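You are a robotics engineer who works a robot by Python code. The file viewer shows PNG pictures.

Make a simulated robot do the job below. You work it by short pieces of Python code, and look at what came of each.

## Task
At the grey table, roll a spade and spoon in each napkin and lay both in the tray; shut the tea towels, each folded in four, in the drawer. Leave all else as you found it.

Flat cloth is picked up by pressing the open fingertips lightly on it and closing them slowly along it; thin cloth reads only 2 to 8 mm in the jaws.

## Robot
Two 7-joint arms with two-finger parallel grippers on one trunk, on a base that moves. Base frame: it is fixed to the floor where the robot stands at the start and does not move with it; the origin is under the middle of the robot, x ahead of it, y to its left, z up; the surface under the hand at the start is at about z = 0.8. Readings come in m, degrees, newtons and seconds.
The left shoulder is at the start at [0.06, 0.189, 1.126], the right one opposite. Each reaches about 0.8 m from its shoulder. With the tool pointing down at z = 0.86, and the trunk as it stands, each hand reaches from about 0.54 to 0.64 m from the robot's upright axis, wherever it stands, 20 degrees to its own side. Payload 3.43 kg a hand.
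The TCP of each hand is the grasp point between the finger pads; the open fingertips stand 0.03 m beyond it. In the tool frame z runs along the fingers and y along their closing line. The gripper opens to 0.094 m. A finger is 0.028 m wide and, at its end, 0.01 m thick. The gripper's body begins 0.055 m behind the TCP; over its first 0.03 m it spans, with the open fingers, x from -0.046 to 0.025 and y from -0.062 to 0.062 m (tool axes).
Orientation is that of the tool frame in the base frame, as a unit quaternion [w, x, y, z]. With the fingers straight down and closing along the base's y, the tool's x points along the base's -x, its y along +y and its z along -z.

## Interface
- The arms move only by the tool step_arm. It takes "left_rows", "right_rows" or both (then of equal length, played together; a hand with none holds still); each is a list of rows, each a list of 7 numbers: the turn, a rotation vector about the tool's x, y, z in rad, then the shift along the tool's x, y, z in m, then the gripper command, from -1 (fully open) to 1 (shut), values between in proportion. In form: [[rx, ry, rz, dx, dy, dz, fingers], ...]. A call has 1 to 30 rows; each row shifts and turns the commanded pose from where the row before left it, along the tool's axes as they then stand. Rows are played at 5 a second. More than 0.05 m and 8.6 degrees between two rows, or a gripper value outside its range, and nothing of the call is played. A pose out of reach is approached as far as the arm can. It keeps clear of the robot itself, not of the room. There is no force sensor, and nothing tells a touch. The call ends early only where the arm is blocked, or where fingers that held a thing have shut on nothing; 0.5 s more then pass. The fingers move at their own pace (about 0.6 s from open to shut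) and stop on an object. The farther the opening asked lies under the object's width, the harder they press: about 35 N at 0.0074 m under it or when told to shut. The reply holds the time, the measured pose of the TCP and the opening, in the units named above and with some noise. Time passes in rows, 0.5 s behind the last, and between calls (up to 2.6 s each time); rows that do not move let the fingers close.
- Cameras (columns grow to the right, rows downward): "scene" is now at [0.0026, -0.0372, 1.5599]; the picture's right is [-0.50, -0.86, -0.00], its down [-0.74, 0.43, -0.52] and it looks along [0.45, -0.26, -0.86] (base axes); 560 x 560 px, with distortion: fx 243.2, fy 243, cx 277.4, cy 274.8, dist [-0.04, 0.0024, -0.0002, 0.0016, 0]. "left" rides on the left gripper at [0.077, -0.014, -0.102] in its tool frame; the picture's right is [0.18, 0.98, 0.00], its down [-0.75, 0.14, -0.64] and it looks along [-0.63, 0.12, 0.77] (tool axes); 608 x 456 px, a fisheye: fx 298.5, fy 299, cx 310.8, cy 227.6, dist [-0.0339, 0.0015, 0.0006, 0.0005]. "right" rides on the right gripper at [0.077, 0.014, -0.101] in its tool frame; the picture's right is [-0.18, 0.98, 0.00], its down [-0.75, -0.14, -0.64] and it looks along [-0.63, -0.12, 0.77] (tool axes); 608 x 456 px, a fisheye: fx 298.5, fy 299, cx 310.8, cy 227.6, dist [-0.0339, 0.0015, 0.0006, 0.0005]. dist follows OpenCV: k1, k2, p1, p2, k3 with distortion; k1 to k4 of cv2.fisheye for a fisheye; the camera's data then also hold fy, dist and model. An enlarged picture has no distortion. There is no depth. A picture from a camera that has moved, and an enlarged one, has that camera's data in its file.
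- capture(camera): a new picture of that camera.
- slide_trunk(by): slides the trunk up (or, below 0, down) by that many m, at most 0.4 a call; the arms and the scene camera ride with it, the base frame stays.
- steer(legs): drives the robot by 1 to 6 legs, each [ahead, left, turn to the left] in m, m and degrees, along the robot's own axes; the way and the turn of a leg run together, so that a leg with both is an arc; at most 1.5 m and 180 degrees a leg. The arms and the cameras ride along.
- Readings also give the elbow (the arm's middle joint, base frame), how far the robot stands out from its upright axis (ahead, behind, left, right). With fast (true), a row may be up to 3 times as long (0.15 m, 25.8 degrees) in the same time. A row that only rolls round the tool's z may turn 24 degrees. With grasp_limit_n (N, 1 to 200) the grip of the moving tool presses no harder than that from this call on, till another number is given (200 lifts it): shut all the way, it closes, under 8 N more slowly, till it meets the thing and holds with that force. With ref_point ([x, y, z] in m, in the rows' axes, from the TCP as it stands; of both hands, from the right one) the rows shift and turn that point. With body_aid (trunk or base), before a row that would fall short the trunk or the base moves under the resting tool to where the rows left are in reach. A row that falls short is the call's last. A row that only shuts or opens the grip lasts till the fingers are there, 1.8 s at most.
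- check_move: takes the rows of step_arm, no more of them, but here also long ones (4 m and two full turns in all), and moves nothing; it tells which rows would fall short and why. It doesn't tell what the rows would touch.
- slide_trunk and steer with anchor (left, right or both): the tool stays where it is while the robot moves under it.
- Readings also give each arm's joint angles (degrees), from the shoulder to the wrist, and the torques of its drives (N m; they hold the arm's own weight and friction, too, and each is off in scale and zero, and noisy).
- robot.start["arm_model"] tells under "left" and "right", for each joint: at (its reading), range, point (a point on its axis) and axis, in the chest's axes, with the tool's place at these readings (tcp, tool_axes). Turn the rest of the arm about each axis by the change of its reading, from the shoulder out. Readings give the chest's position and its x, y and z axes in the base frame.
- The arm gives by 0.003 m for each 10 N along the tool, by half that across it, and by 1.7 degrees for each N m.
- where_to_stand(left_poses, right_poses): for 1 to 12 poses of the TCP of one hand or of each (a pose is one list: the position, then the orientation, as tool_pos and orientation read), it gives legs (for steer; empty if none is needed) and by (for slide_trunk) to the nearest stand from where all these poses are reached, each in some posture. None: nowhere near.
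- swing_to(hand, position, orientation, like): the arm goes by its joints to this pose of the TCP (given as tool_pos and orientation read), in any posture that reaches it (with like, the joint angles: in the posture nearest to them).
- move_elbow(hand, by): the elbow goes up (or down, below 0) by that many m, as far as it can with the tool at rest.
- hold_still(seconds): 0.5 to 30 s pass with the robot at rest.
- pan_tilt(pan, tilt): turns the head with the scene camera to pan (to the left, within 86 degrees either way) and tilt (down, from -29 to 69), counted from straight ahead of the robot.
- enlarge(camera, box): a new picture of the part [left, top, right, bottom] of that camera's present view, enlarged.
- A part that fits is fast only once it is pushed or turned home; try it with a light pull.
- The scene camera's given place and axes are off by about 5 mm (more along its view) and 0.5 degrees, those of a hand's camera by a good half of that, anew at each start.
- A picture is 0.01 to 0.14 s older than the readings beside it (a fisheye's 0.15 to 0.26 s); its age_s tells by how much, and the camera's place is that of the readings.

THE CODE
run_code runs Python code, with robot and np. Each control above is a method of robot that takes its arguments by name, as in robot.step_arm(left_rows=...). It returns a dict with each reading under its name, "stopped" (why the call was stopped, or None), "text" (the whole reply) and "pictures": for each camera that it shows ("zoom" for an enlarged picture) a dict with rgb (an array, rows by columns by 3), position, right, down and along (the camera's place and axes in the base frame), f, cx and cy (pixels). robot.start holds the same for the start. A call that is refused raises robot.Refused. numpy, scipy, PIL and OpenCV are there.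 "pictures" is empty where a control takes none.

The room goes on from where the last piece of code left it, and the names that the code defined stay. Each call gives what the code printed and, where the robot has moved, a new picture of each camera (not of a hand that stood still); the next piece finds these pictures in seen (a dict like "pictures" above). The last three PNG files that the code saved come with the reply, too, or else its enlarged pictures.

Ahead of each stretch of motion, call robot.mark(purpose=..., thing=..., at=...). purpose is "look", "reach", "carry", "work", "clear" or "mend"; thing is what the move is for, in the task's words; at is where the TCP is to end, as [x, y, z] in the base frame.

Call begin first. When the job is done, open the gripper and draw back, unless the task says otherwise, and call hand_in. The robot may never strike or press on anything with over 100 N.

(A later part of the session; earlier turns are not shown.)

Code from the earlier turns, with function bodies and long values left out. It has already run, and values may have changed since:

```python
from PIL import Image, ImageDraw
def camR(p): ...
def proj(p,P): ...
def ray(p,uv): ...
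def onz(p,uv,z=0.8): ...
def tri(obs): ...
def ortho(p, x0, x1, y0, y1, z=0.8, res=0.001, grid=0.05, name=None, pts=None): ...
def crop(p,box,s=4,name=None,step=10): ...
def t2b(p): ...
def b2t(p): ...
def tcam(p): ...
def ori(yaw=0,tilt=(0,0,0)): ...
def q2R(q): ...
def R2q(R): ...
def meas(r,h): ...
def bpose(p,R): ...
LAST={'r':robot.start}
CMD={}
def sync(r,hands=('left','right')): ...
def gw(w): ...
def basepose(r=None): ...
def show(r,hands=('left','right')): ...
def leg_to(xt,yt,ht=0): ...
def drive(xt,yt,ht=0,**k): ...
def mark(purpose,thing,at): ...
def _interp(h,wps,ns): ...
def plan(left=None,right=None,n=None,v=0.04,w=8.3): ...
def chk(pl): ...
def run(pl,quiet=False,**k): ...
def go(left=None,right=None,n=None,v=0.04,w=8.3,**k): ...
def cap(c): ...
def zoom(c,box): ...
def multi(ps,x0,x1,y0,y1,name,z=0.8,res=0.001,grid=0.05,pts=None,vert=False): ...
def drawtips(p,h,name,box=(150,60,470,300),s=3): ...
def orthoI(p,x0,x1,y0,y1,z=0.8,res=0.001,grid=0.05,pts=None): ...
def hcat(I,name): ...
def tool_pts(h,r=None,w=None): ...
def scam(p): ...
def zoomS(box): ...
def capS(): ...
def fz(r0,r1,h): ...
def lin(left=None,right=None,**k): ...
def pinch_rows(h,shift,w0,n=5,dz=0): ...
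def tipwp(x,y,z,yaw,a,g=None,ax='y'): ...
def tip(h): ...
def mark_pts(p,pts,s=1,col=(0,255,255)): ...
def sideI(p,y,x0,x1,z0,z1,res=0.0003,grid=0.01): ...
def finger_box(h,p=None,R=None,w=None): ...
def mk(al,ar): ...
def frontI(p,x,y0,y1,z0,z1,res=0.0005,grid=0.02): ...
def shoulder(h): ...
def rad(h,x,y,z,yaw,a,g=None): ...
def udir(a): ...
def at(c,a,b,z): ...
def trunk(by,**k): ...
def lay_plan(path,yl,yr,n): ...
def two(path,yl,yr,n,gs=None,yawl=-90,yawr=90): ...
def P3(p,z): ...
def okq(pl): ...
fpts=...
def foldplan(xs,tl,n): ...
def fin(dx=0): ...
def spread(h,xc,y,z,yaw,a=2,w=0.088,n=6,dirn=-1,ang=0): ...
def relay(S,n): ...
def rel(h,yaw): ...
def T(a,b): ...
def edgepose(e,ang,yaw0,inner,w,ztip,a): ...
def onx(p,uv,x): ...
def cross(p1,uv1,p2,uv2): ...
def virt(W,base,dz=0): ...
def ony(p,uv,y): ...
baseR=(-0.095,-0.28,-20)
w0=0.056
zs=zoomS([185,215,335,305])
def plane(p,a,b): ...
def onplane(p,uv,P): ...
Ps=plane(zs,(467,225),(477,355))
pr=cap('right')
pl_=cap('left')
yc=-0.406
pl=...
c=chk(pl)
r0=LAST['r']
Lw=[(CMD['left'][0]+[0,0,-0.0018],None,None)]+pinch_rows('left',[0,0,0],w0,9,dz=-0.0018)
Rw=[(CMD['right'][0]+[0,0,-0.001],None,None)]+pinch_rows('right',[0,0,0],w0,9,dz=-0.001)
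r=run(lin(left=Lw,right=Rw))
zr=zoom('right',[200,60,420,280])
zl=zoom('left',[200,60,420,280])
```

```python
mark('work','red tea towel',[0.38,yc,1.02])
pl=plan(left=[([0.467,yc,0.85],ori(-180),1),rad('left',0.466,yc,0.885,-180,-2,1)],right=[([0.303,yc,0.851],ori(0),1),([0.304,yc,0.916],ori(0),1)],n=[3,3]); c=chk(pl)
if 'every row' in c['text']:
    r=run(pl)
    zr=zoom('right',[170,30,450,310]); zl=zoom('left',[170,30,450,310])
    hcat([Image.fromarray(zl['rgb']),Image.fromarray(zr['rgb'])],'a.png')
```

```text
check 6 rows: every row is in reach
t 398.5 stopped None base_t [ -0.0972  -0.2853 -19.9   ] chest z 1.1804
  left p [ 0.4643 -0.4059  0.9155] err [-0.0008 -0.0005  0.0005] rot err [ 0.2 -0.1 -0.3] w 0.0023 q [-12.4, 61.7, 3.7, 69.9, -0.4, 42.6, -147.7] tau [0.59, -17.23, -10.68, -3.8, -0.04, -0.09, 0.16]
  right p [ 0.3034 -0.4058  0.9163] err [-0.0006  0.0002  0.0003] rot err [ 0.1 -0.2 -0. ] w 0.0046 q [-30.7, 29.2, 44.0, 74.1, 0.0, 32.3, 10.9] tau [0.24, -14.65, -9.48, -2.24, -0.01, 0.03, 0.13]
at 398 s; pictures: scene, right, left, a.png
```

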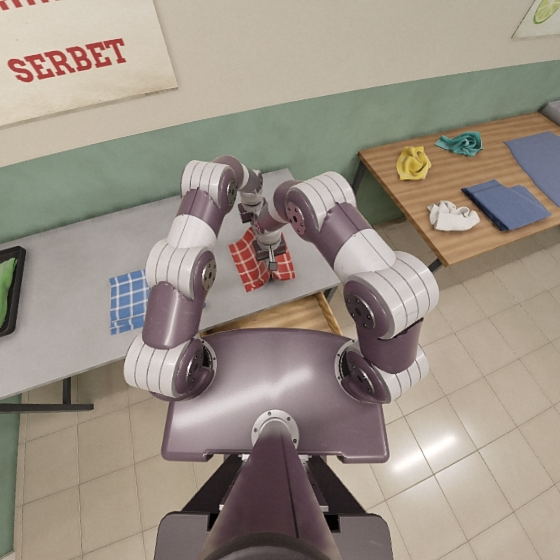

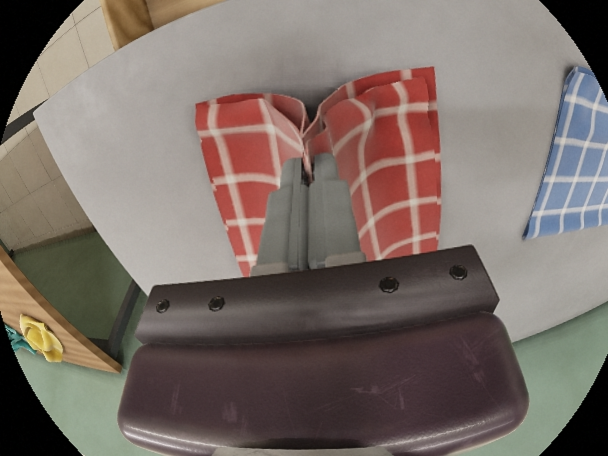

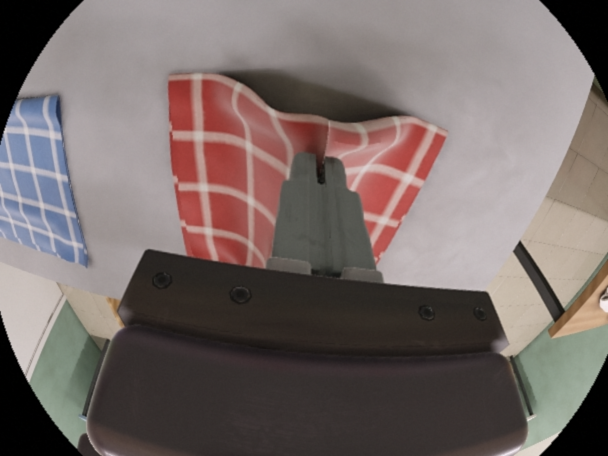

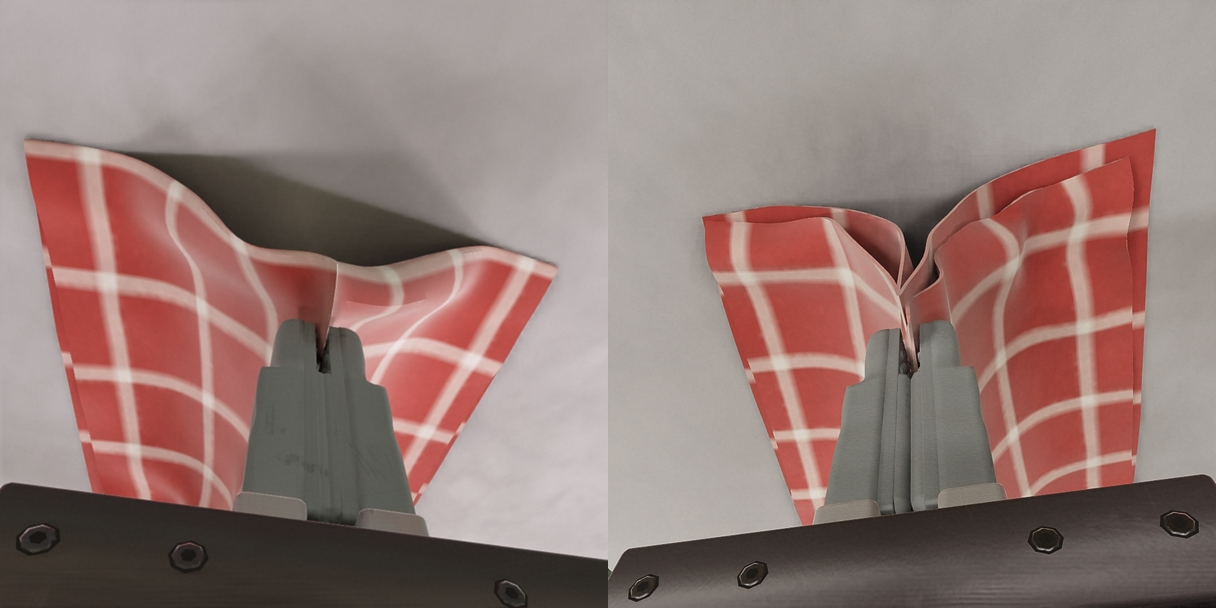

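```python
def pairwp(c,phi,ztip,sp=0.163,a=0):
    "phi: 90 = left hand beyond the right one, 0 = side by side (table frame)"
    d=np.array([np.sin(np.radians(phi)),np.cos(np.radians(phi)),0])*sp/2
    l=np.array([c[0],c[1],0])+d; r_=np.array([c[0],c[1],0])-d
    return rad('left',l[0],l[1],ztip,-90-phi,a,1), rad('right',r_[0],r_[1],ztip,90-phi,a,1)
b=basepose(); cend=np.array(b[:2])+0.33*udir(b[2])[:2]; print(cend)
W=[pairwp((0.375,yc),88,0.945,a=-3),pairwp((0.34,-0.404),70,0.985,a=-3),pairwp((0.28,-0.40),45,0.985),pairwp(cend,-b[2],0.975)]
pl=plan(left=[w[0] for w in W],right=[w[1] for w in W],n=[3,3,4,4]); c=chk(pl)
P_=pl['left'][1]; Q_=pl['right'][1]; print(np.round(np.linalg.norm(P_-Q_,axis=1),3))
if 'every row' in c['text']:
    r=run(pl)
    zr=zoom('right',[170,30,450,310]); zl=zoom('left',[170,30,450,310])
    hcat([Image.fromarray(zl['rgb']),Image.fromarray(zr['rgb'])],'a.png')
    zs=zoomS([225,240,335,350]); Image.fromarray(zs['rgb']).save('b.png')
```

```text
[ 0.213  -0.3976]
check 14 rows: every row is in reach
[0.161 0.162 0.163 0.163 0.163 0.163 0.164 0.163 0.163 0.163 0.163 0.162 0.161 0.162 0.163]
t 402.4 stopped None base_t [ -0.0972  -0.2853 -19.9   ] chest z 1.1804
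  left p [ 0.2403 -0.3208  1.0051] err [-0.0005  0.0002  0.0001] rot err [ 0.1  0.1 -0.1] w 0.0023 q [-21.7, 14.5, 18.8, 124.4, -0.3, 22.3, -68.3] tau [0.6, -7.92, -7.52, -2.09, -0.07, 0.13, 0.18]
  right p [ 0.1838 -0.4745  1.0051] err [-0.0015 -0.0003  0.0001] rot err [-0.1  0.1  0. ] w 0.0042 q [-21.7, -4.1, 48.6, 105.5, -0.1, 30.0, -68.2] tau [0.47, -7.94, -8.36, -2.06, -0.02, 0.18, 0.04]
at 403 s; pictures: scene, right, left, a.png, b.png
```

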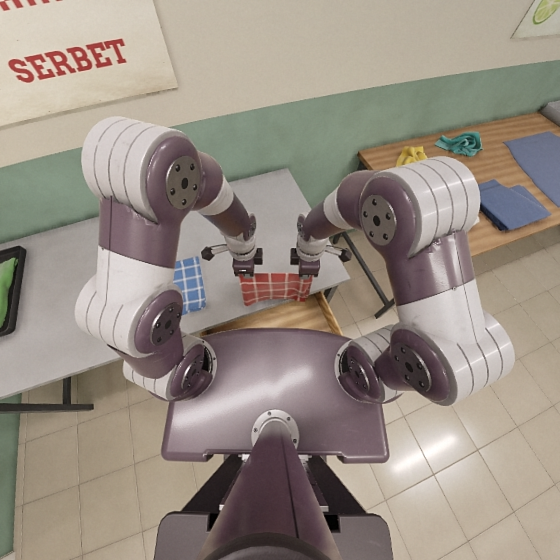

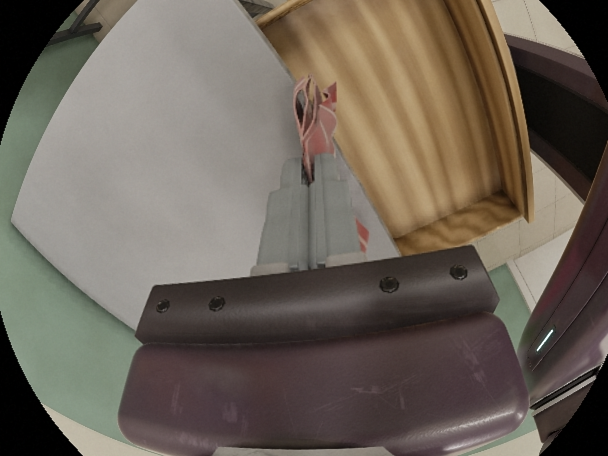

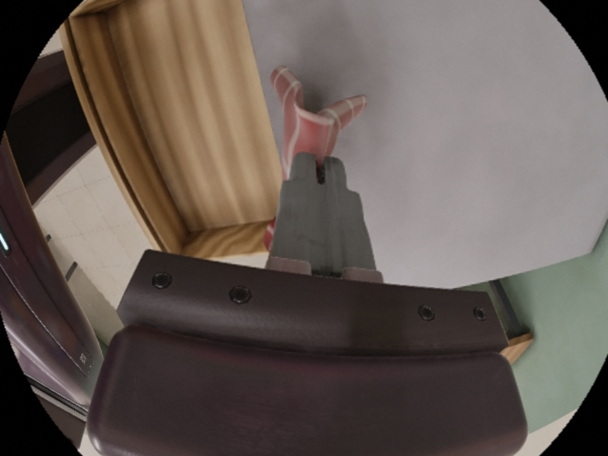

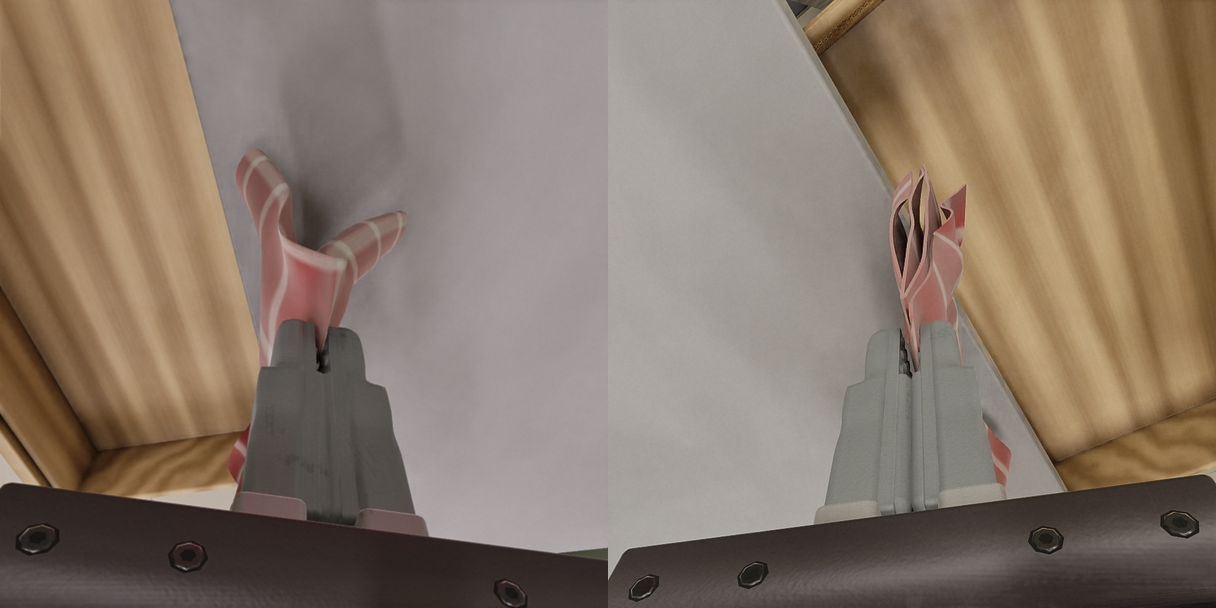

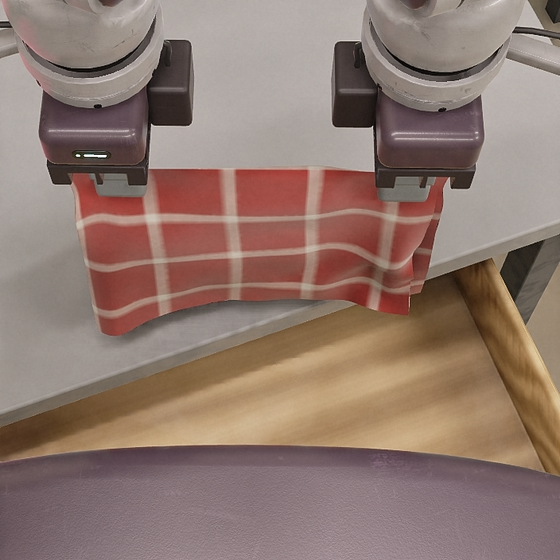

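```python
mark('carry','red tea towel',[0.11,-0.454,0.72])
r=drive(-0.485,-0.454,0)
print(tip('left'),tip('right'))
def layin(yl,yr,path,n):
    return plan(left=[rad('left',x,yl,z,-90,a,1) for x,z,a in path],right=[rad('right',x,yr,z,90,a,1) for x,z,a in path],n=n)
path=[(-0.155,0.885,0),(-0.115,0.85,0),(-0.05,0.812,0),(0.02,0.765,0)]
end=[(0.075,0.72,0),(0.11,0.70,0),(0.112,0.688,0)]
c=chk(layin(-0.374,-0.536,path+end,[3,2,3,3,3,2,2]))
zs=zoomS([215,230,345,350]); Image.fromarray(zs['rgb']).save('b.png')
```

```text
t 406.4 stopped None base_t [-0.4894 -0.4538  1.2   ] chest z 1.1806
  left p [-0.1595 -0.3694  1.0053] err [0. 0. 0.] rot err [0. 0. 0.] w 0.0023 q [-21.7, 14.5, 18.8, 124.4, -0.4, 22.3, -68.2] tau [0.91, -7.7, -7.62, -2.43, -0.08, 0.17, 0.21]
  right p [-0.1582 -0.5329  1.0052] err [0. 0. 0.] rot err [0. 0. 0.] w 0.0042 q [-21.8, -4.2, 48.7, 105.6, 0.0, 29.8, -68.1] tau [0.76, -7.49, -8.47, -2.5, 0.02, 0.11, 0.0]
[-0.1595 -0.3693  0.9753] [-0.1581 -0.5329  0.9752]
check 18 rows: left hand would fall short: row 16, 17 (row 16: joint 6 at its end (1 is at the shoulder); short by 0.011 m and 0.0 degrees; the last pose is in reach with the trunk moved by -0.05 m; with body_aid the robot looks for a place from which the rows are in reach)
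right hand would fall short: row 16, 17 (row 16: joint 6 at its end (1 is at the shoulder); short by 0.005 m and 0.0 degrees; the last pose is in reach with the trunk moved by -0.05 m; with body_aid the robot looks for a place from which the rows are in reach)
at 407 s; pictures: scene, right, left, b.png
```

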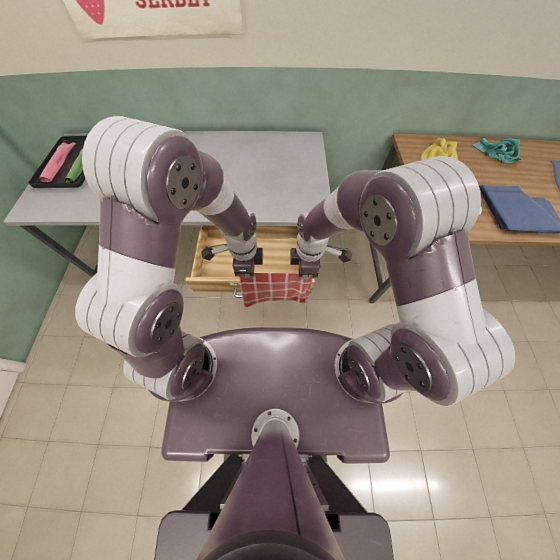

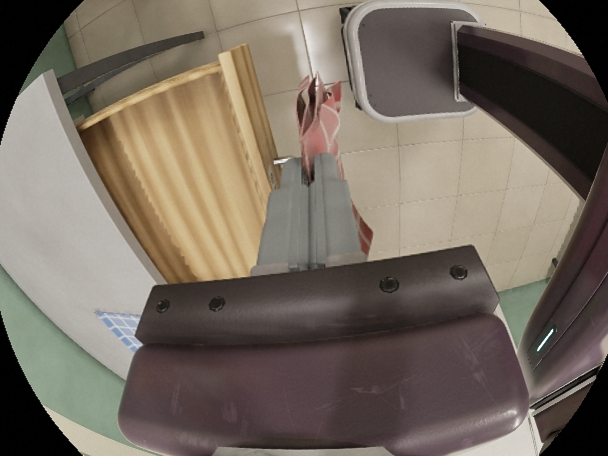

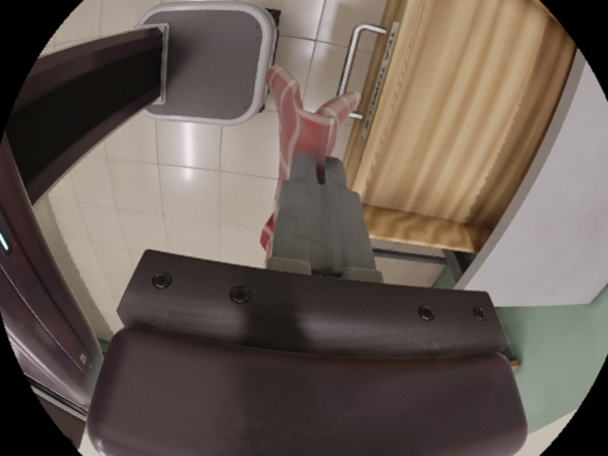

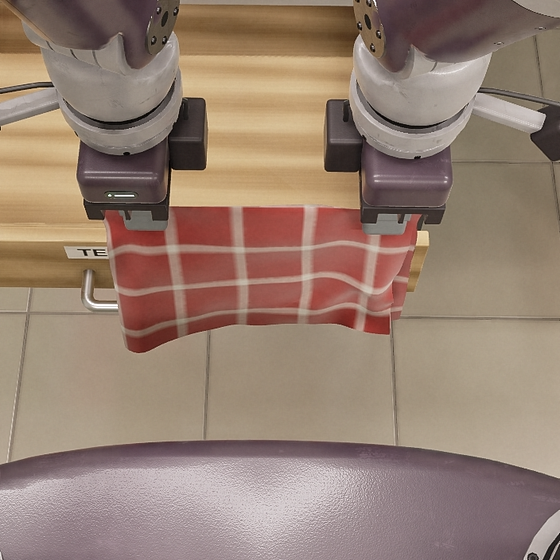

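```python
r=trunk(-0.09)
path=[(-0.125,0.852,0),(-0.05,0.812,0),(0.02,0.765,0)]
c=chk(layin(-0.373,-0.536,path+end,[2,3,3,3,2,2]))
if 'every row' in c['text']:
    r=run(layin(-0.373,-0.536,path,[2,3,3]))
    zs=zoomS([215,220,345,330]); Image.fromarray(zs['rgb']).save('b.png')
```

```text
t 409.8 stopped None base_t [-0.4895 -0.4538  1.2   ] chest z 1.0904
  left p [-0.1596 -0.3696  0.915 ] err [0. 0. 0.] rot err [0. 0. 0.] w 0.0023 q [-21.8, 14.5, 18.9, 124.3, -0.4, 22.4, -68.1] tau [0.48, -7.71, -7.33, -2.53, -0.04, 0.01, 0.2]
  right p [-0.1576 -0.5327  0.9159] err [0. 0. 0.] rot err [0. 0. 0.] w 0.0042 q [-21.8, -4.3, 48.8, 105.5, 0.0, 30.0, -68.1] tau [0.08, -7.58, -8.37, -2.28, -0.08, 0.06, 0.1]
check 15 rows: every row is in reach
t 412.8 stopped None base_t [-0.4895 -0.4538  1.2   ] chest z 1.0906
  left p [ 0.0222 -0.3729  0.7951] err [0.0022 0.0001 0.0001] rot err [ 0.2 -0.   0.1] w 0.0023 q [-14.2, 54.8, 12.7, 80.0, -0.2, 32.4, -76.6] tau [0.86, -14.71, -10.22, -3.39, -0.06, 0.15, 0.18]
  right p [ 0.0211 -0.5357  0.7941] err [ 0.0011  0.0003 -0.0009] rot err [ 0.2 -0.   0.1] w 0.0042 q [-12.8, 42.5, 38.5, 62.8, 0.2, 36.1, -76.5] tau [0.59, -16.44, -9.8, -2.67, -0.06, 0.08, 0.08]
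at 413 s; pictures: scene, right, left, b.png
```

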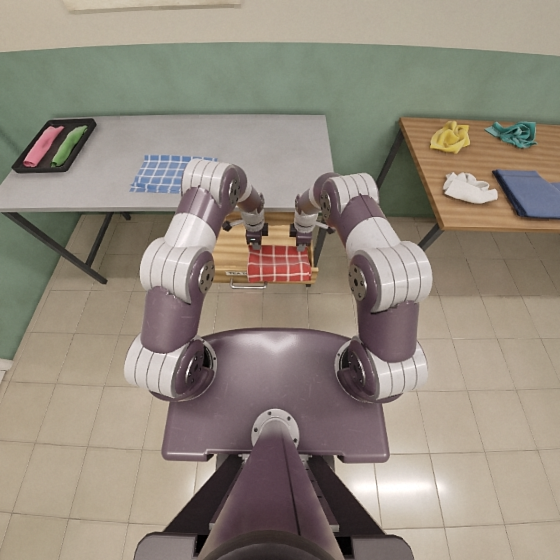

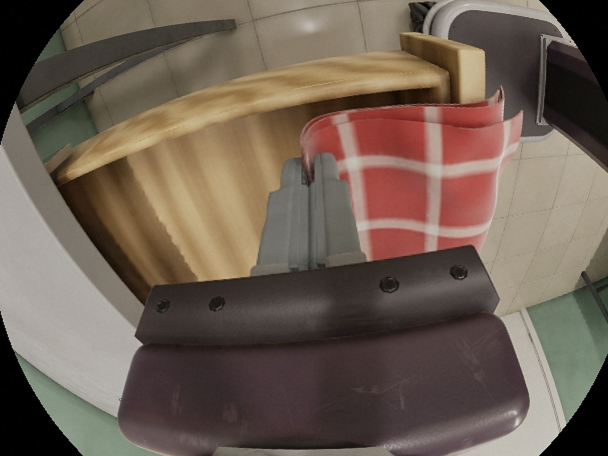

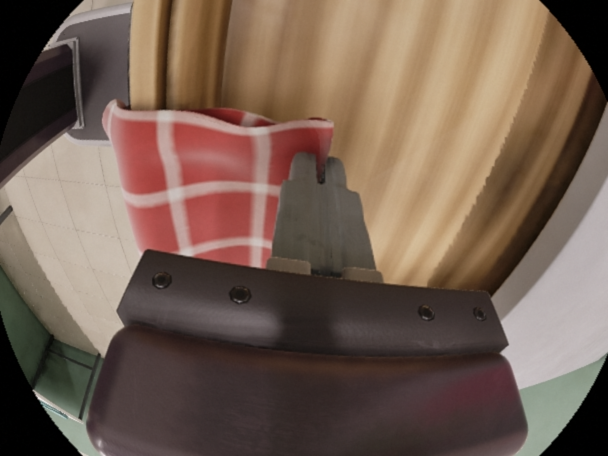

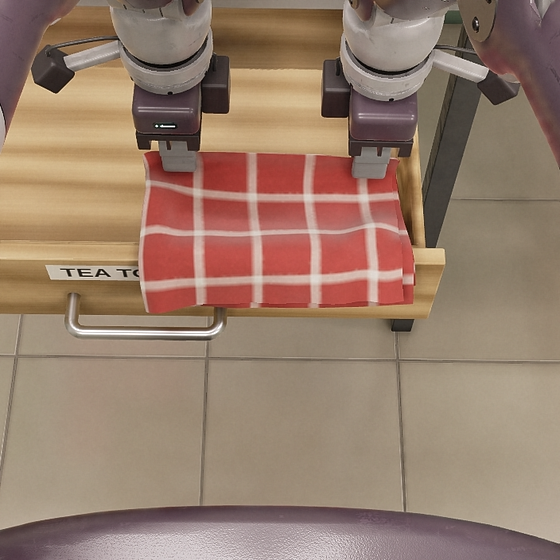

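```python
print(onz(zs,(413,290),0.772),onz(zs,(141,275),0.772))
pl=layin(-0.369,-0.532,[(0.08,0.725,0),(0.11,0.705,0),(0.112,0.689,0)],[3,3,2]); c=chk(pl)
if 'every row' in c['text']:
    r=run(pl)
    zs=zoomS([215,215,345,310]); Image.fromarray(zs['rgb']).save('b.png')
```

```text
[[-0.105  -0.5699  0.772 ]] [[-0.0952 -0.3491  0.772 ]]
check 8 rows: every row is in reach
t 415.5 stopped None base_t [-0.4895 -0.4538  1.2   ] chest z 1.0897
  left p [ 0.1136 -0.3687  0.7195] err [0.0016 0.0003 0.0005] rot err [0.  0.2 0.1] w 0.0023 q [-11.6, 99.2, -22.7, 51.9, 0.0, 51.5, -79.3] tau [0.7, -18.09, -10.82, -4.27, -0.23, 0.11, 0.24]
  right p [ 0.1128 -0.5316  0.7194] err [0.0008 0.0004 0.0004] rot err [ 0.2 -0.   0.1] w 0.0042 q [-10.9, 82.3, 11.3, 34.7, 0.1, 51.5, -78.3] tau [1.04, -18.74, -10.69, -3.59, -0.17, 0.24, 0.06]
at 416 s; pictures: scene, right, left, b.png
```

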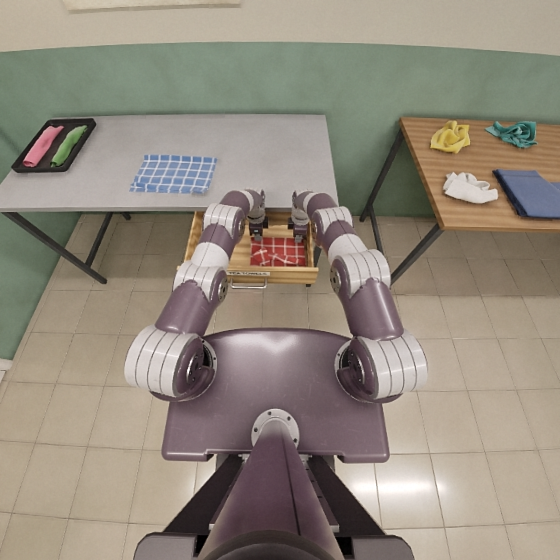

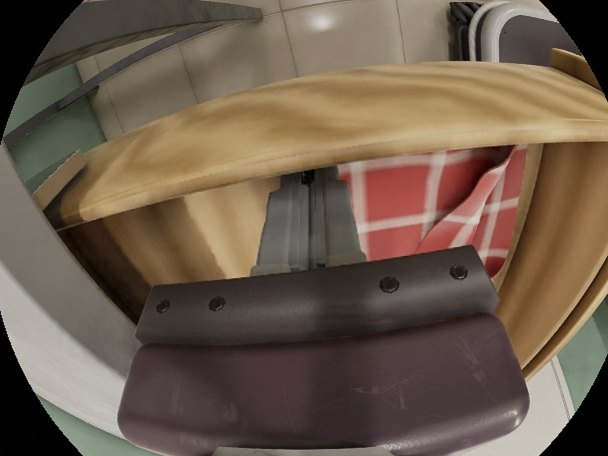

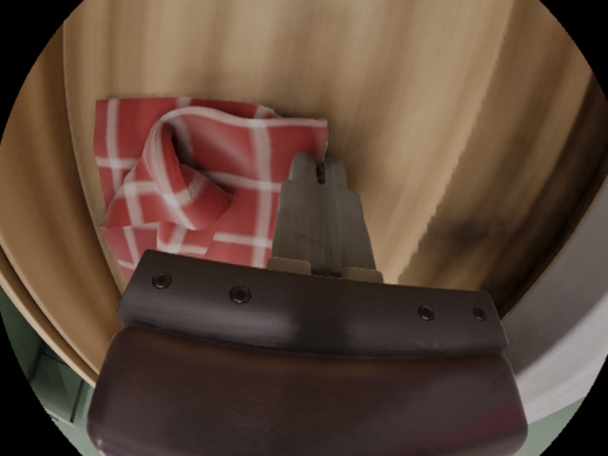

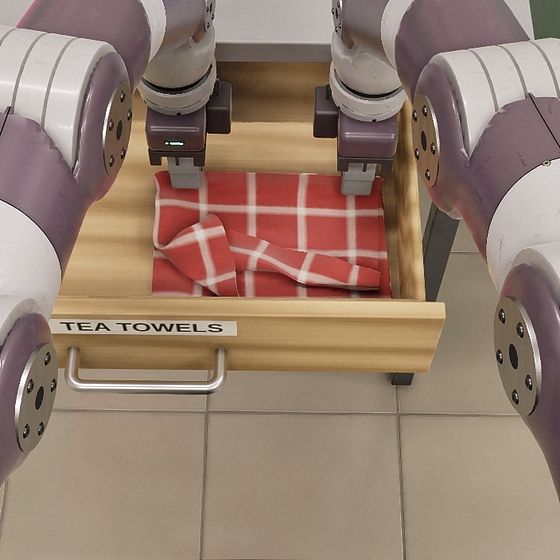

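```python
mark('mend','red tea towel',[0.01,-0.45,0.83])
pl=layin(-0.369,-0.532,[(0.07,0.74,0),(0.01,0.80,0)],[3,3]); c=chk(pl)
if 'every row' in c['text']:
    r=run(pl)
    zs=zoomS([215,215,345,310]); Image.fromarray(zs['rgb']).save('b.png')
    zr=zoom('right',[220,30,520,330]); zl=zoom('left',[110,30,410,330])
    hcat([Image.fromarray(zl['rgb']),Image.fromarray(zr['rgb'])],'a.png')
```

```text
check 6 rows: every row is in reach
t 417.2 stopped None base_t [-0.4895 -0.4538  1.2   ] chest z 1.0894
  left p [ 0.0109 -0.368   0.8308] err [0.0009 0.001  0.0008] rot err [0.  0.  0.1] w 0.0023 q [-13.9, 64.7, -20.7, 103.8, -0.1, 32.1, -76.9] tau [0.71, -15.2, -8.82, -2.91, -0.07, 0.19, 0.21]
  right p [ 0.0099 -0.5315  0.8297] err [-0.0001  0.0005 -0.0003] rot err [ 0.2 -0.   0.1] w 0.0042 q [-13.6, 38.6, 32.0, 73.2, 0.2, 36.1, -75.7] tau [1.25, -15.33, -10.01, -2.58, -0.06, 0.24, 0.04]
at 417 s; pictures: scene, right, left, b.png, a.png
```

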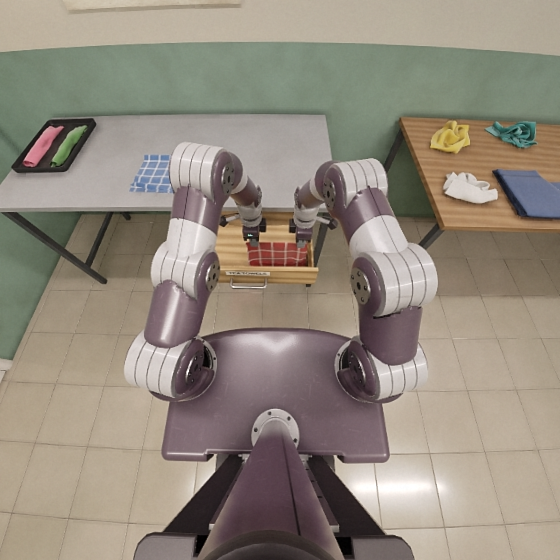

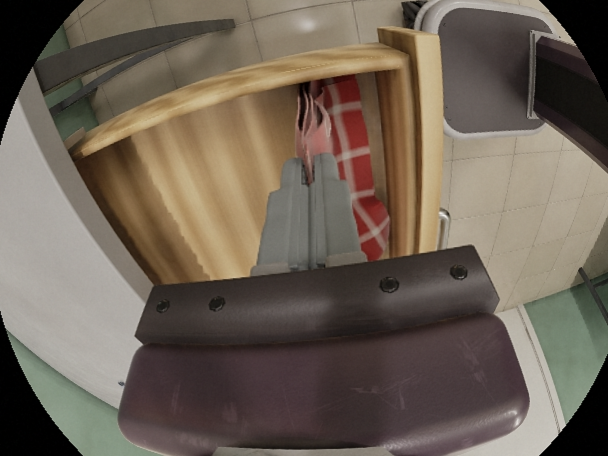

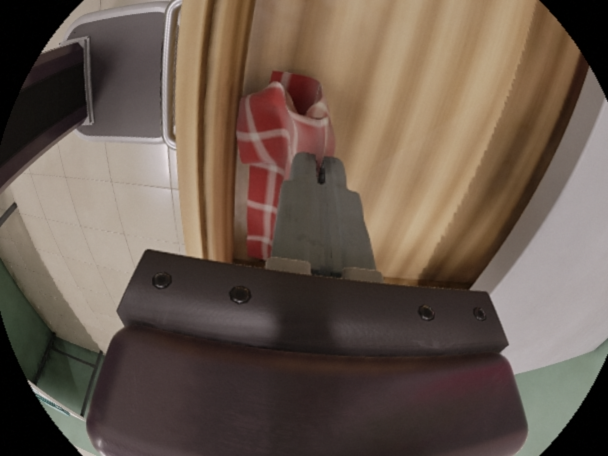

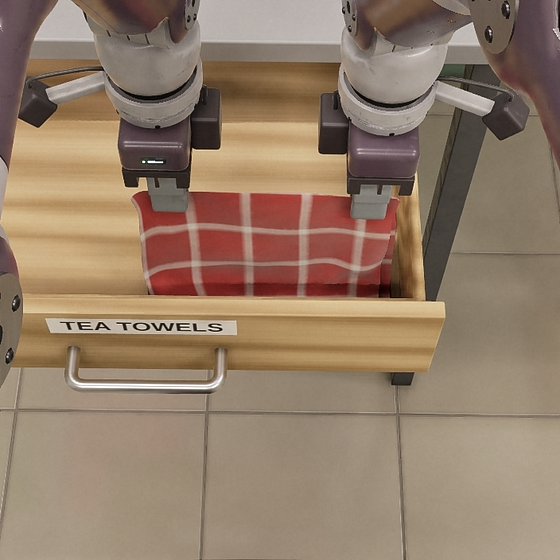

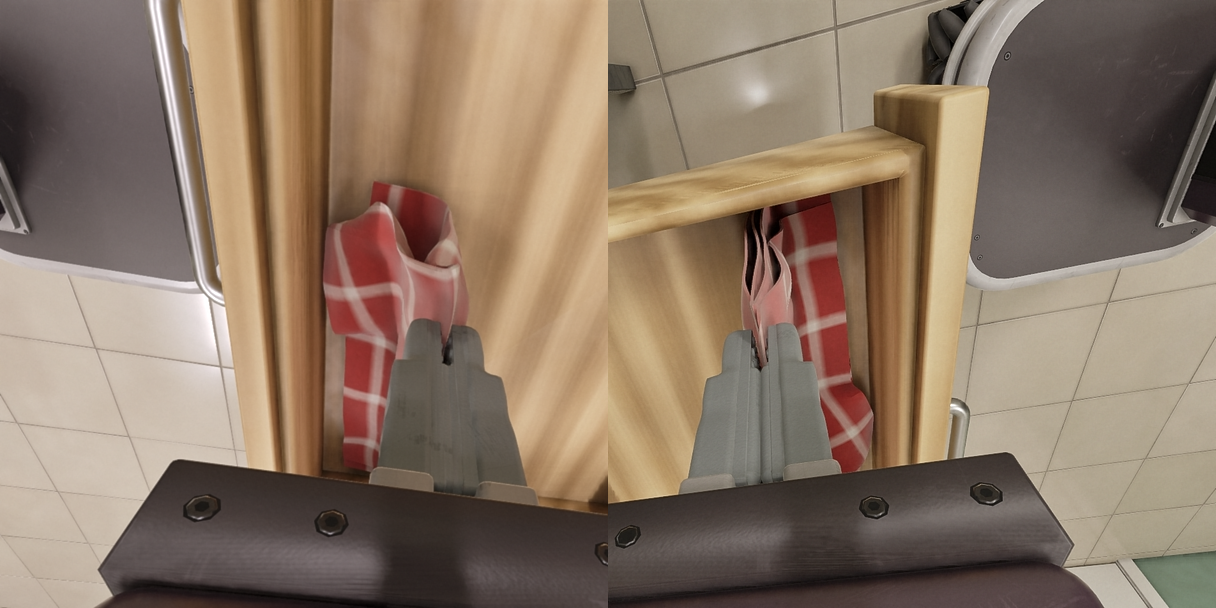

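```python
pl=layin(-0.369,-0.532,[(0.032,0.816,0)],[2]); r=run(pl)
zr=zoom('right',[220,30,520,330]); zl=zoom('left',[190,30,410,250])
hcat([Image.fromarray(zl['rgb']),Image.fromarray(zr['rgb'])],'a.png')
zs=zoomS([230,225,325,290]); Image.fromarray(zs['rgb']).save('b.png')
```

```text
t 418.3 stopped None base_t [-0.4895 -0.4538  1.2   ] chest z 1.0894
  left p [ 0.0329 -0.3687  0.8468] err [0.0009 0.0003 0.0008] rot err [-0.1  0.1 -0. ] w 0.0023 q [-13.4, 65.7, -21.8, 98.2, -0.1, 37.8, -77.4] tau [0.74, -16.06, -9.46, -3.26, -0.17, 0.04, 0.23]
  right p [ 0.0325 -0.5317  0.8456] err [ 0.0005  0.0003 -0.0004] rot err [ 0.2 -0.   0.1] w 0.0042 q [-12.9, 40.9, 28.7, 69.2, 0.1, 41.1, -76.3] tau [0.26, -16.7, -9.93, -2.76, -0.12, 0.05, 0.11]
at 419 s; pictures: scene, right, left, a.png, b.png
```

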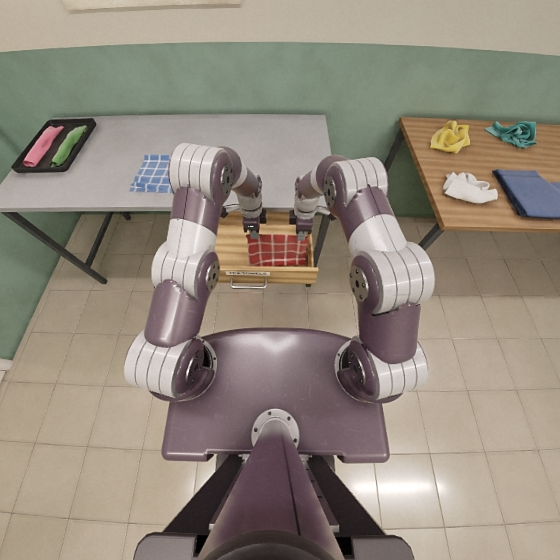

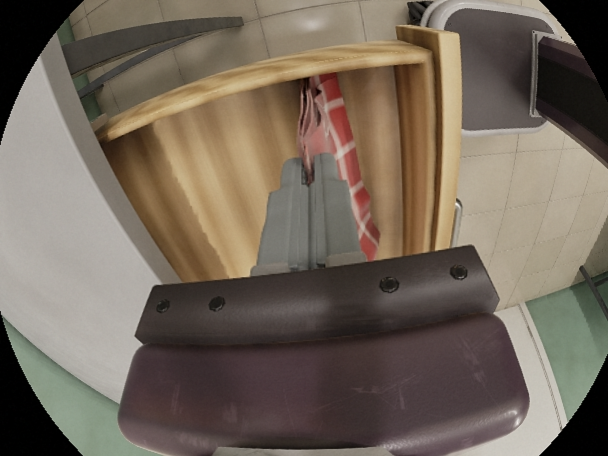

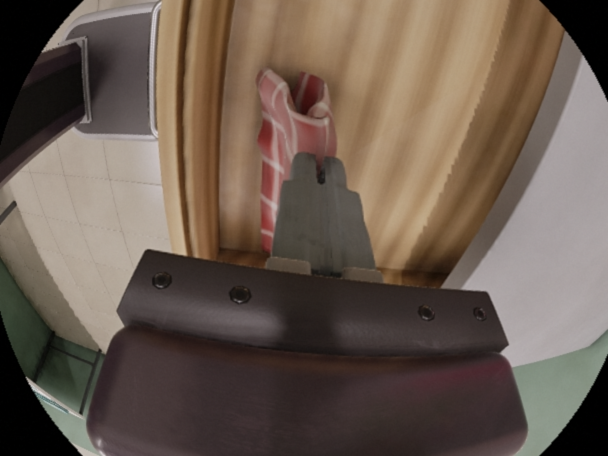

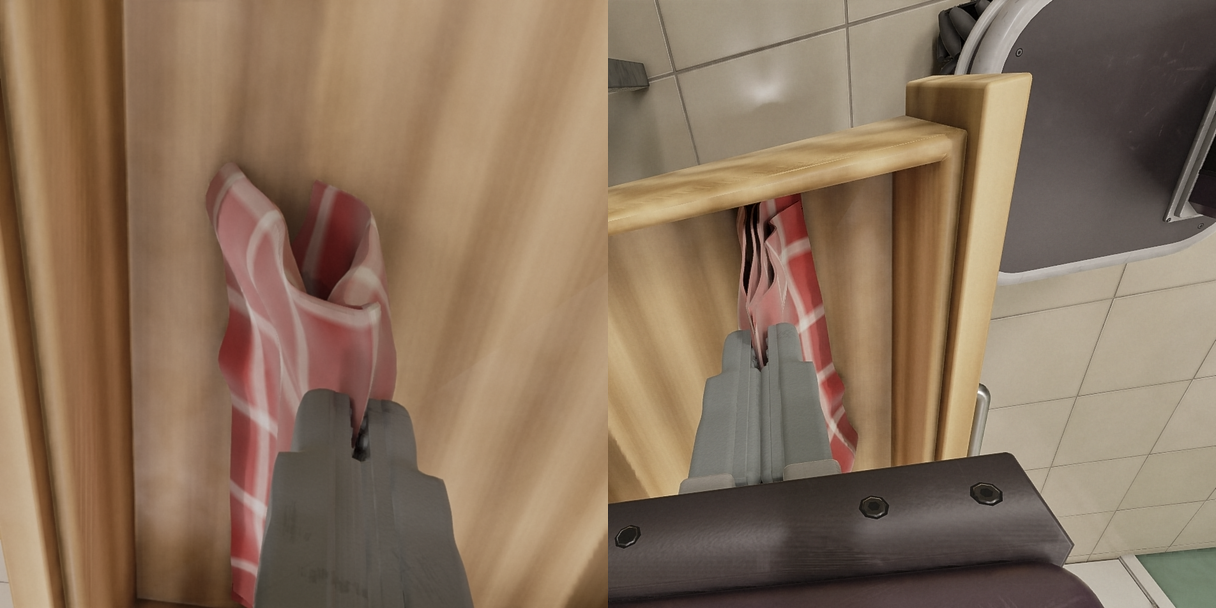

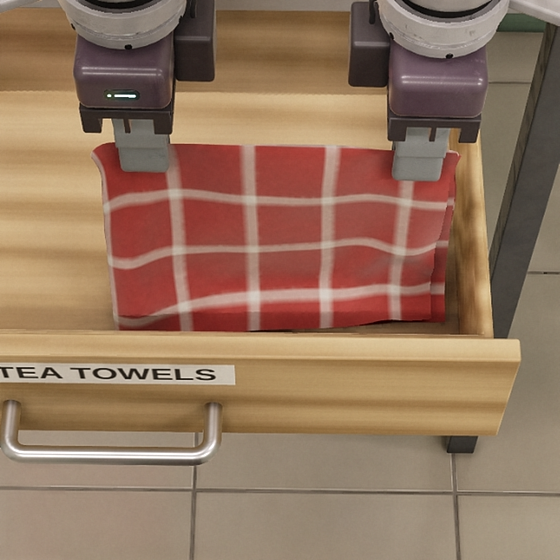

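```python
mark('carry','red tea towel',[0.125,-0.45,0.72])
pl=layin(-0.369,-0.532,[(0.078,0.785,0),(0.112,0.745,-3),(0.127,0.712,-8),(0.129,0.690,-9)],[3,3,2,2]); c=chk(pl)
if 'every row' in c['text']:
    r=run(pl)
    zs=zoomS([230,215,325,285]); Image.fromarray(zs['rgb']).save('b.png')
```

```text
check 10 rows: every row is in reach
t 421.6 stopped None base_t [-0.4895 -0.4538  1.2   ] chest z 1.0896
  left p [ 0.1255 -0.368   0.7207] err [0.0011 0.0002 0.0011] rot err [0.  0.1 0.1] w 0.0023 q [-11.3, 92.1, -18.9, 63.2, -0.1, 34.5, -79.4] tau [1.08, -18.05, -10.7, -3.55, -0.3, -0.15, 0.19]
  right p [ 0.1247 -0.5324  0.7209] err [0.0003 0.0005 0.0013] rot err [-0.1 -0.   0.2] w 0.0042 q [-10.6, 74.4, 18.9, 40.9, -0.2, 36.7, -78.4] tau [1.64, -17.02, -9.04, -2.75, -0.24, 0.1, 0.09]
at 422 s; pictures: scene, right, left, b.png
```

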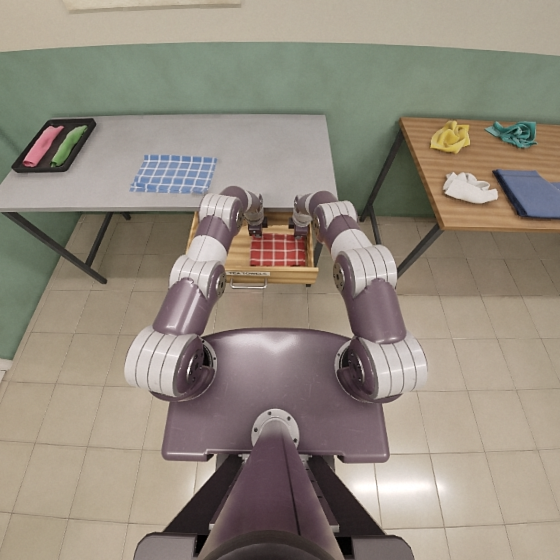

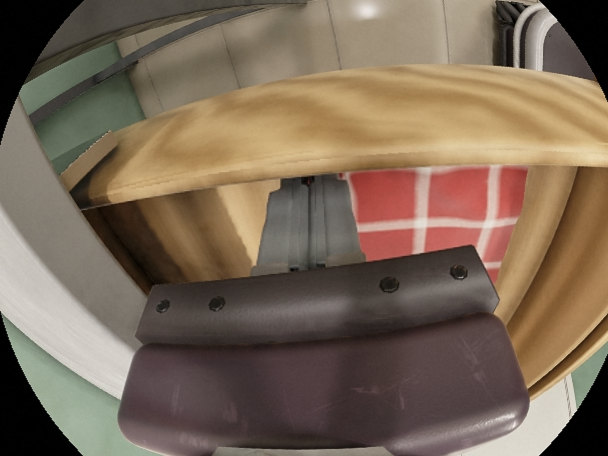

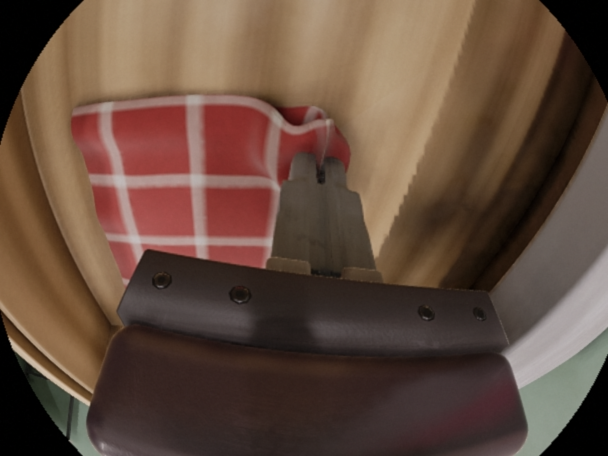

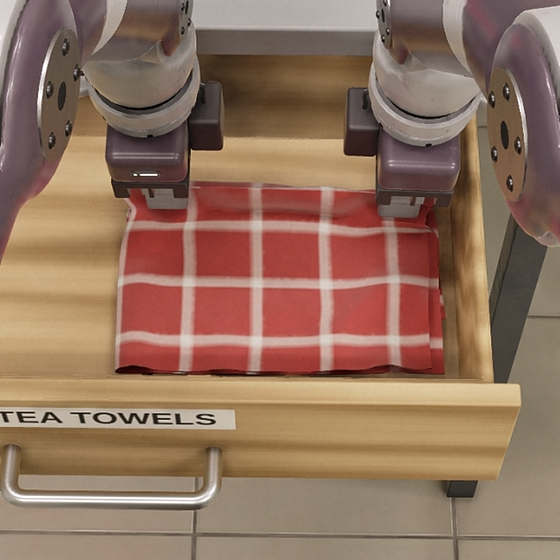

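```python
mark('clear','red tea towel',[0.09,-0.45,0.80])
P=[(0.134,0.694,-11,gw(0.03)),(0.150,0.703,-19,gw(0.03)),(0.160,0.712,-25,gw(0.026))]
pl=plan(left=[rad('left',x,-0.369,z,-90,a,g) for x,z,a,g in P],right=[rad('right',x,-0.532,z,90,a,g) for x,z,a,g in P],n=[2,2,2]); c=chk(pl)
# body corner against the table's edge
for p,R in zip(pl['left'][1],pl['left'][2]):
    ax=R[:,1]*np.sign(R[0,1]); print(np.round(p-0.055*R[:,2]+0.062*ax,3),np.round(p-0.085*R[:,2]+0.062*ax,3))
if 'every row' in c['text']:
    r=run(pl)
    zs=zoomS([230,215,325,285]); Image.fromarray(zs['rgb']).save('b.png')
```

```text
check 6 rows: every row is in reach
[ 0.177 -0.366  0.783] [ 0.173 -0.366  0.813]
[ 0.177 -0.366  0.786] [ 0.172 -0.365  0.815]
[ 0.179 -0.366  0.789] [ 0.173 -0.365  0.819]
[ 0.18  -0.365  0.796] [ 0.172 -0.363  0.825]
[ 0.181 -0.364  0.803] [ 0.172 -0.362  0.832]
[ 0.182 -0.363  0.81 ] [ 0.171 -0.361  0.838]
[ 0.181 -0.362  0.815] [ 0.168 -0.36   0.842]
t 423.8 stopped None base_t [-0.4895 -0.4538  1.2   ] chest z 1.0896
  left p [ 0.1495 -0.3662  0.7395] err [0.0019 0.0006 0.0003] rot err [0.1 0.1 0.1] w 0.027 q [-10.7, 85.1, -16.8, 77.0, -0.8, 9.8, -79.4] tau [0.72, -17.54, -10.9, -3.76, 0.0, -0.47, 0.15]
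  right p [ 0.1474 -0.5345  0.7393] err [-0.0001 -0.0002  0.0001] rot err [0.1 0.3 0.1] w 0.0274 q [-9.9, 63.9, 28.9, 48.8, 0.4, 13.5, -79.6] tau [0.3, -18.4, -10.67, -3.18, 0.07, -0.4, 0.14]
at 424 s; pictures: scene, right, left, b.png
```

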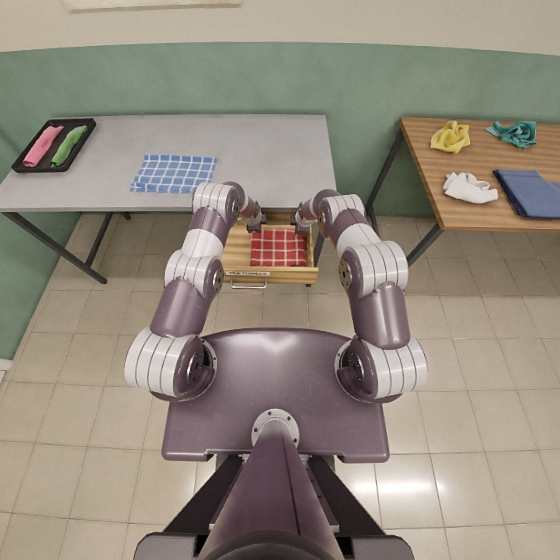

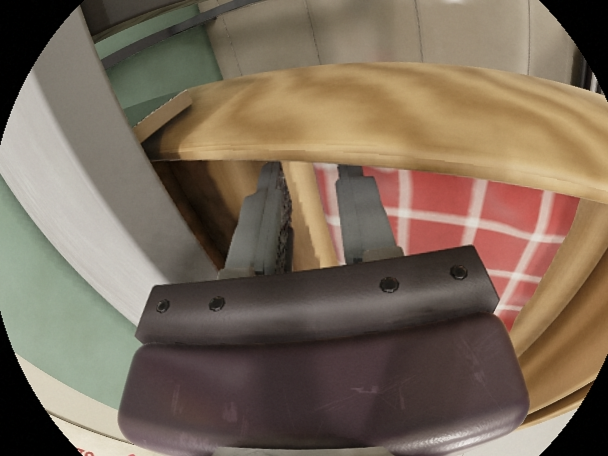

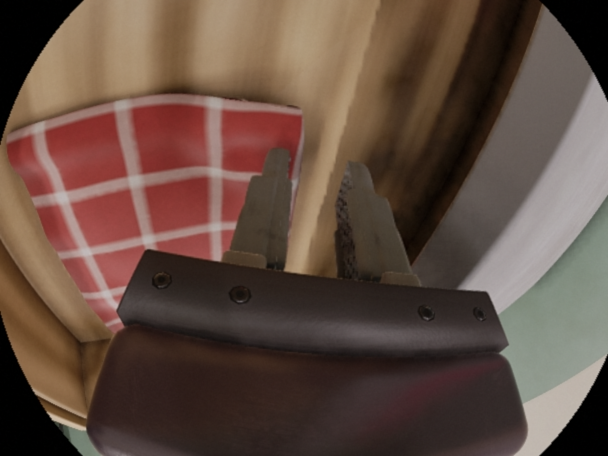

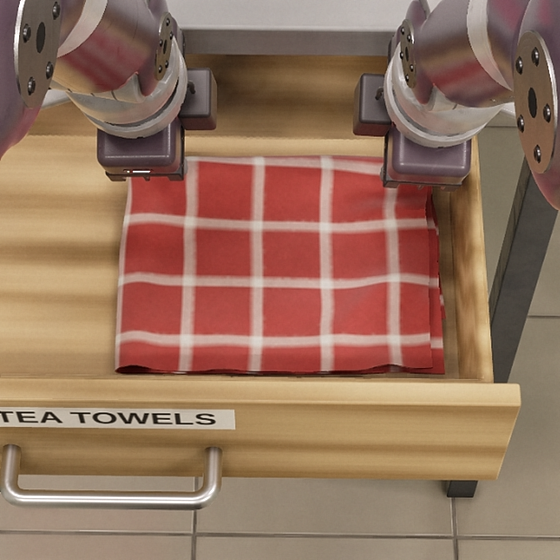

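```python
baseB=(-0.103,0.134,-22.5); thB=-2.6
fB=np.array([0.451,0.0055]); nB=np.array([0.297,0.0125])
Lh=virt([([fB[0],fB[1],0.825],ori(-180+thB),gw(w0))],baseB); Rh=virt([([nB[0],nB[1],0.83],ori(thB),gw(w0))],baseB)
print(Lh[0][0],Rh[0][0])
L=[rad('left',0.125,-0.369,0.76,-92,-20,gw(0.035)),rad('left',0.09,-0.372,0.795,-115,-8,gw(0.05)),Lh[0]]
Rr=[rad('right',0.125,-0.532,0.76,88,-20,gw(0.035)),rad('right',0.06,-0.515,0.80,68,-8,gw(0.05)),Rh[0]]
pl=plan(left=L,right=Rr,n=[2,3,5]); c=chk(pl)
if 'every row' in c['text']:
    r=run(pl)
    mark('reach','blue tea towel',[0.375,0.009,0.83])
    r=trunk(0.09)
    r=drive(*baseB)
    pr=cap('right'); pl_=cap('left')
    hcat([orthoI(pl_,0.23,0.55,-0.19,0.21,z=0.803,res=0.0006,pts=fpts('left',w0)),orthoI(pr,0.23,0.55,-0.19,0.21,z=0.801,res=0.0006,pts=fpts('right',w0))],'b.png')
```

```text
[ 0.0694 -0.3488  0.825 ] [-0.0744 -0.4043  0.83  ]
check 12 rows: every row is in reach
t 427.0 stopped None base_t [-0.4895 -0.4538  1.2   ] chest z 1.0896
  left p [ 0.0711 -0.3481  0.825 ] err [0.0017 0.0006 0.    ] rot err [0.1 0.1 0.2] w 0.0562 q [-10.3, 70.5, -16.1, 82.9, -0.2, 42.7, -149.3] tau [0.56, -16.79, -10.4, -3.58, -0.03, 0.06, 0.17]
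  right p [-0.0749 -0.4038  0.8301] err [-0.0005  0.0004  0.0001] rot err [ 0.   0.  -0.1] w 0.0562 q [-33.6, 33.2, 36.6, 77.6, -0.2, 32.5, 13.7] tau [0.46, -14.07, -9.71, -2.51, 0.15, 0.1, 0.1]
t 428.6 stopped None base_t [-0.4895 -0.4538  1.2   ] chest z 1.1804
  left p [ 0.0716 -0.3481  0.9148] err [0. 0. 0.] rot err [0. 0. 0.] w 0.0562 q [-10.3, 69.1, -13.2, 81.5, -0.2, 42.5, -149.3] tau [0.52, -16.81, -10.44, -3.63, -0.06, -0.01, 0.14]
  right p [-0.0743 -0.4036  0.9195] err [0. 0. 0.] rot err [0. 0. 0.] w 0.0562 q [-33.6, 32.8, 37.8, 76.4, -0.1, 32.8, 13.7] tau [0.38, -14.95, -9.7, -2.1, 0.07, 0.1, 0.16]
t 432.6 stopped None base_t [ -0.1127   0.1403 -22.3   ] chest z 1.1807
  left p [0.4468 0.0186 0.9162] err [0. 0. 0.] rot err [0. 0. 0.] w 0.0562 q [-10.3, 69.0, -13.2, 81.6, -0.1, 42.5, -149.3] tau [1.03, -16.04, -10.63, -3.81, -0.01, 0.12, 0.11]
  right p [0.2911 0.0255 0.9204] err [0. 0. 0.] rot err [0. 0. 0.] w 0.0562 q [-33.6, 32.7, 37.8, 76.5, -0.2, 32.8, 13.7] tau [0.32, -14.11, -9.92, -2.9, 0.11, 0.15, 0.11]
at 433 s; pictures: scene, right, left, b.png
```

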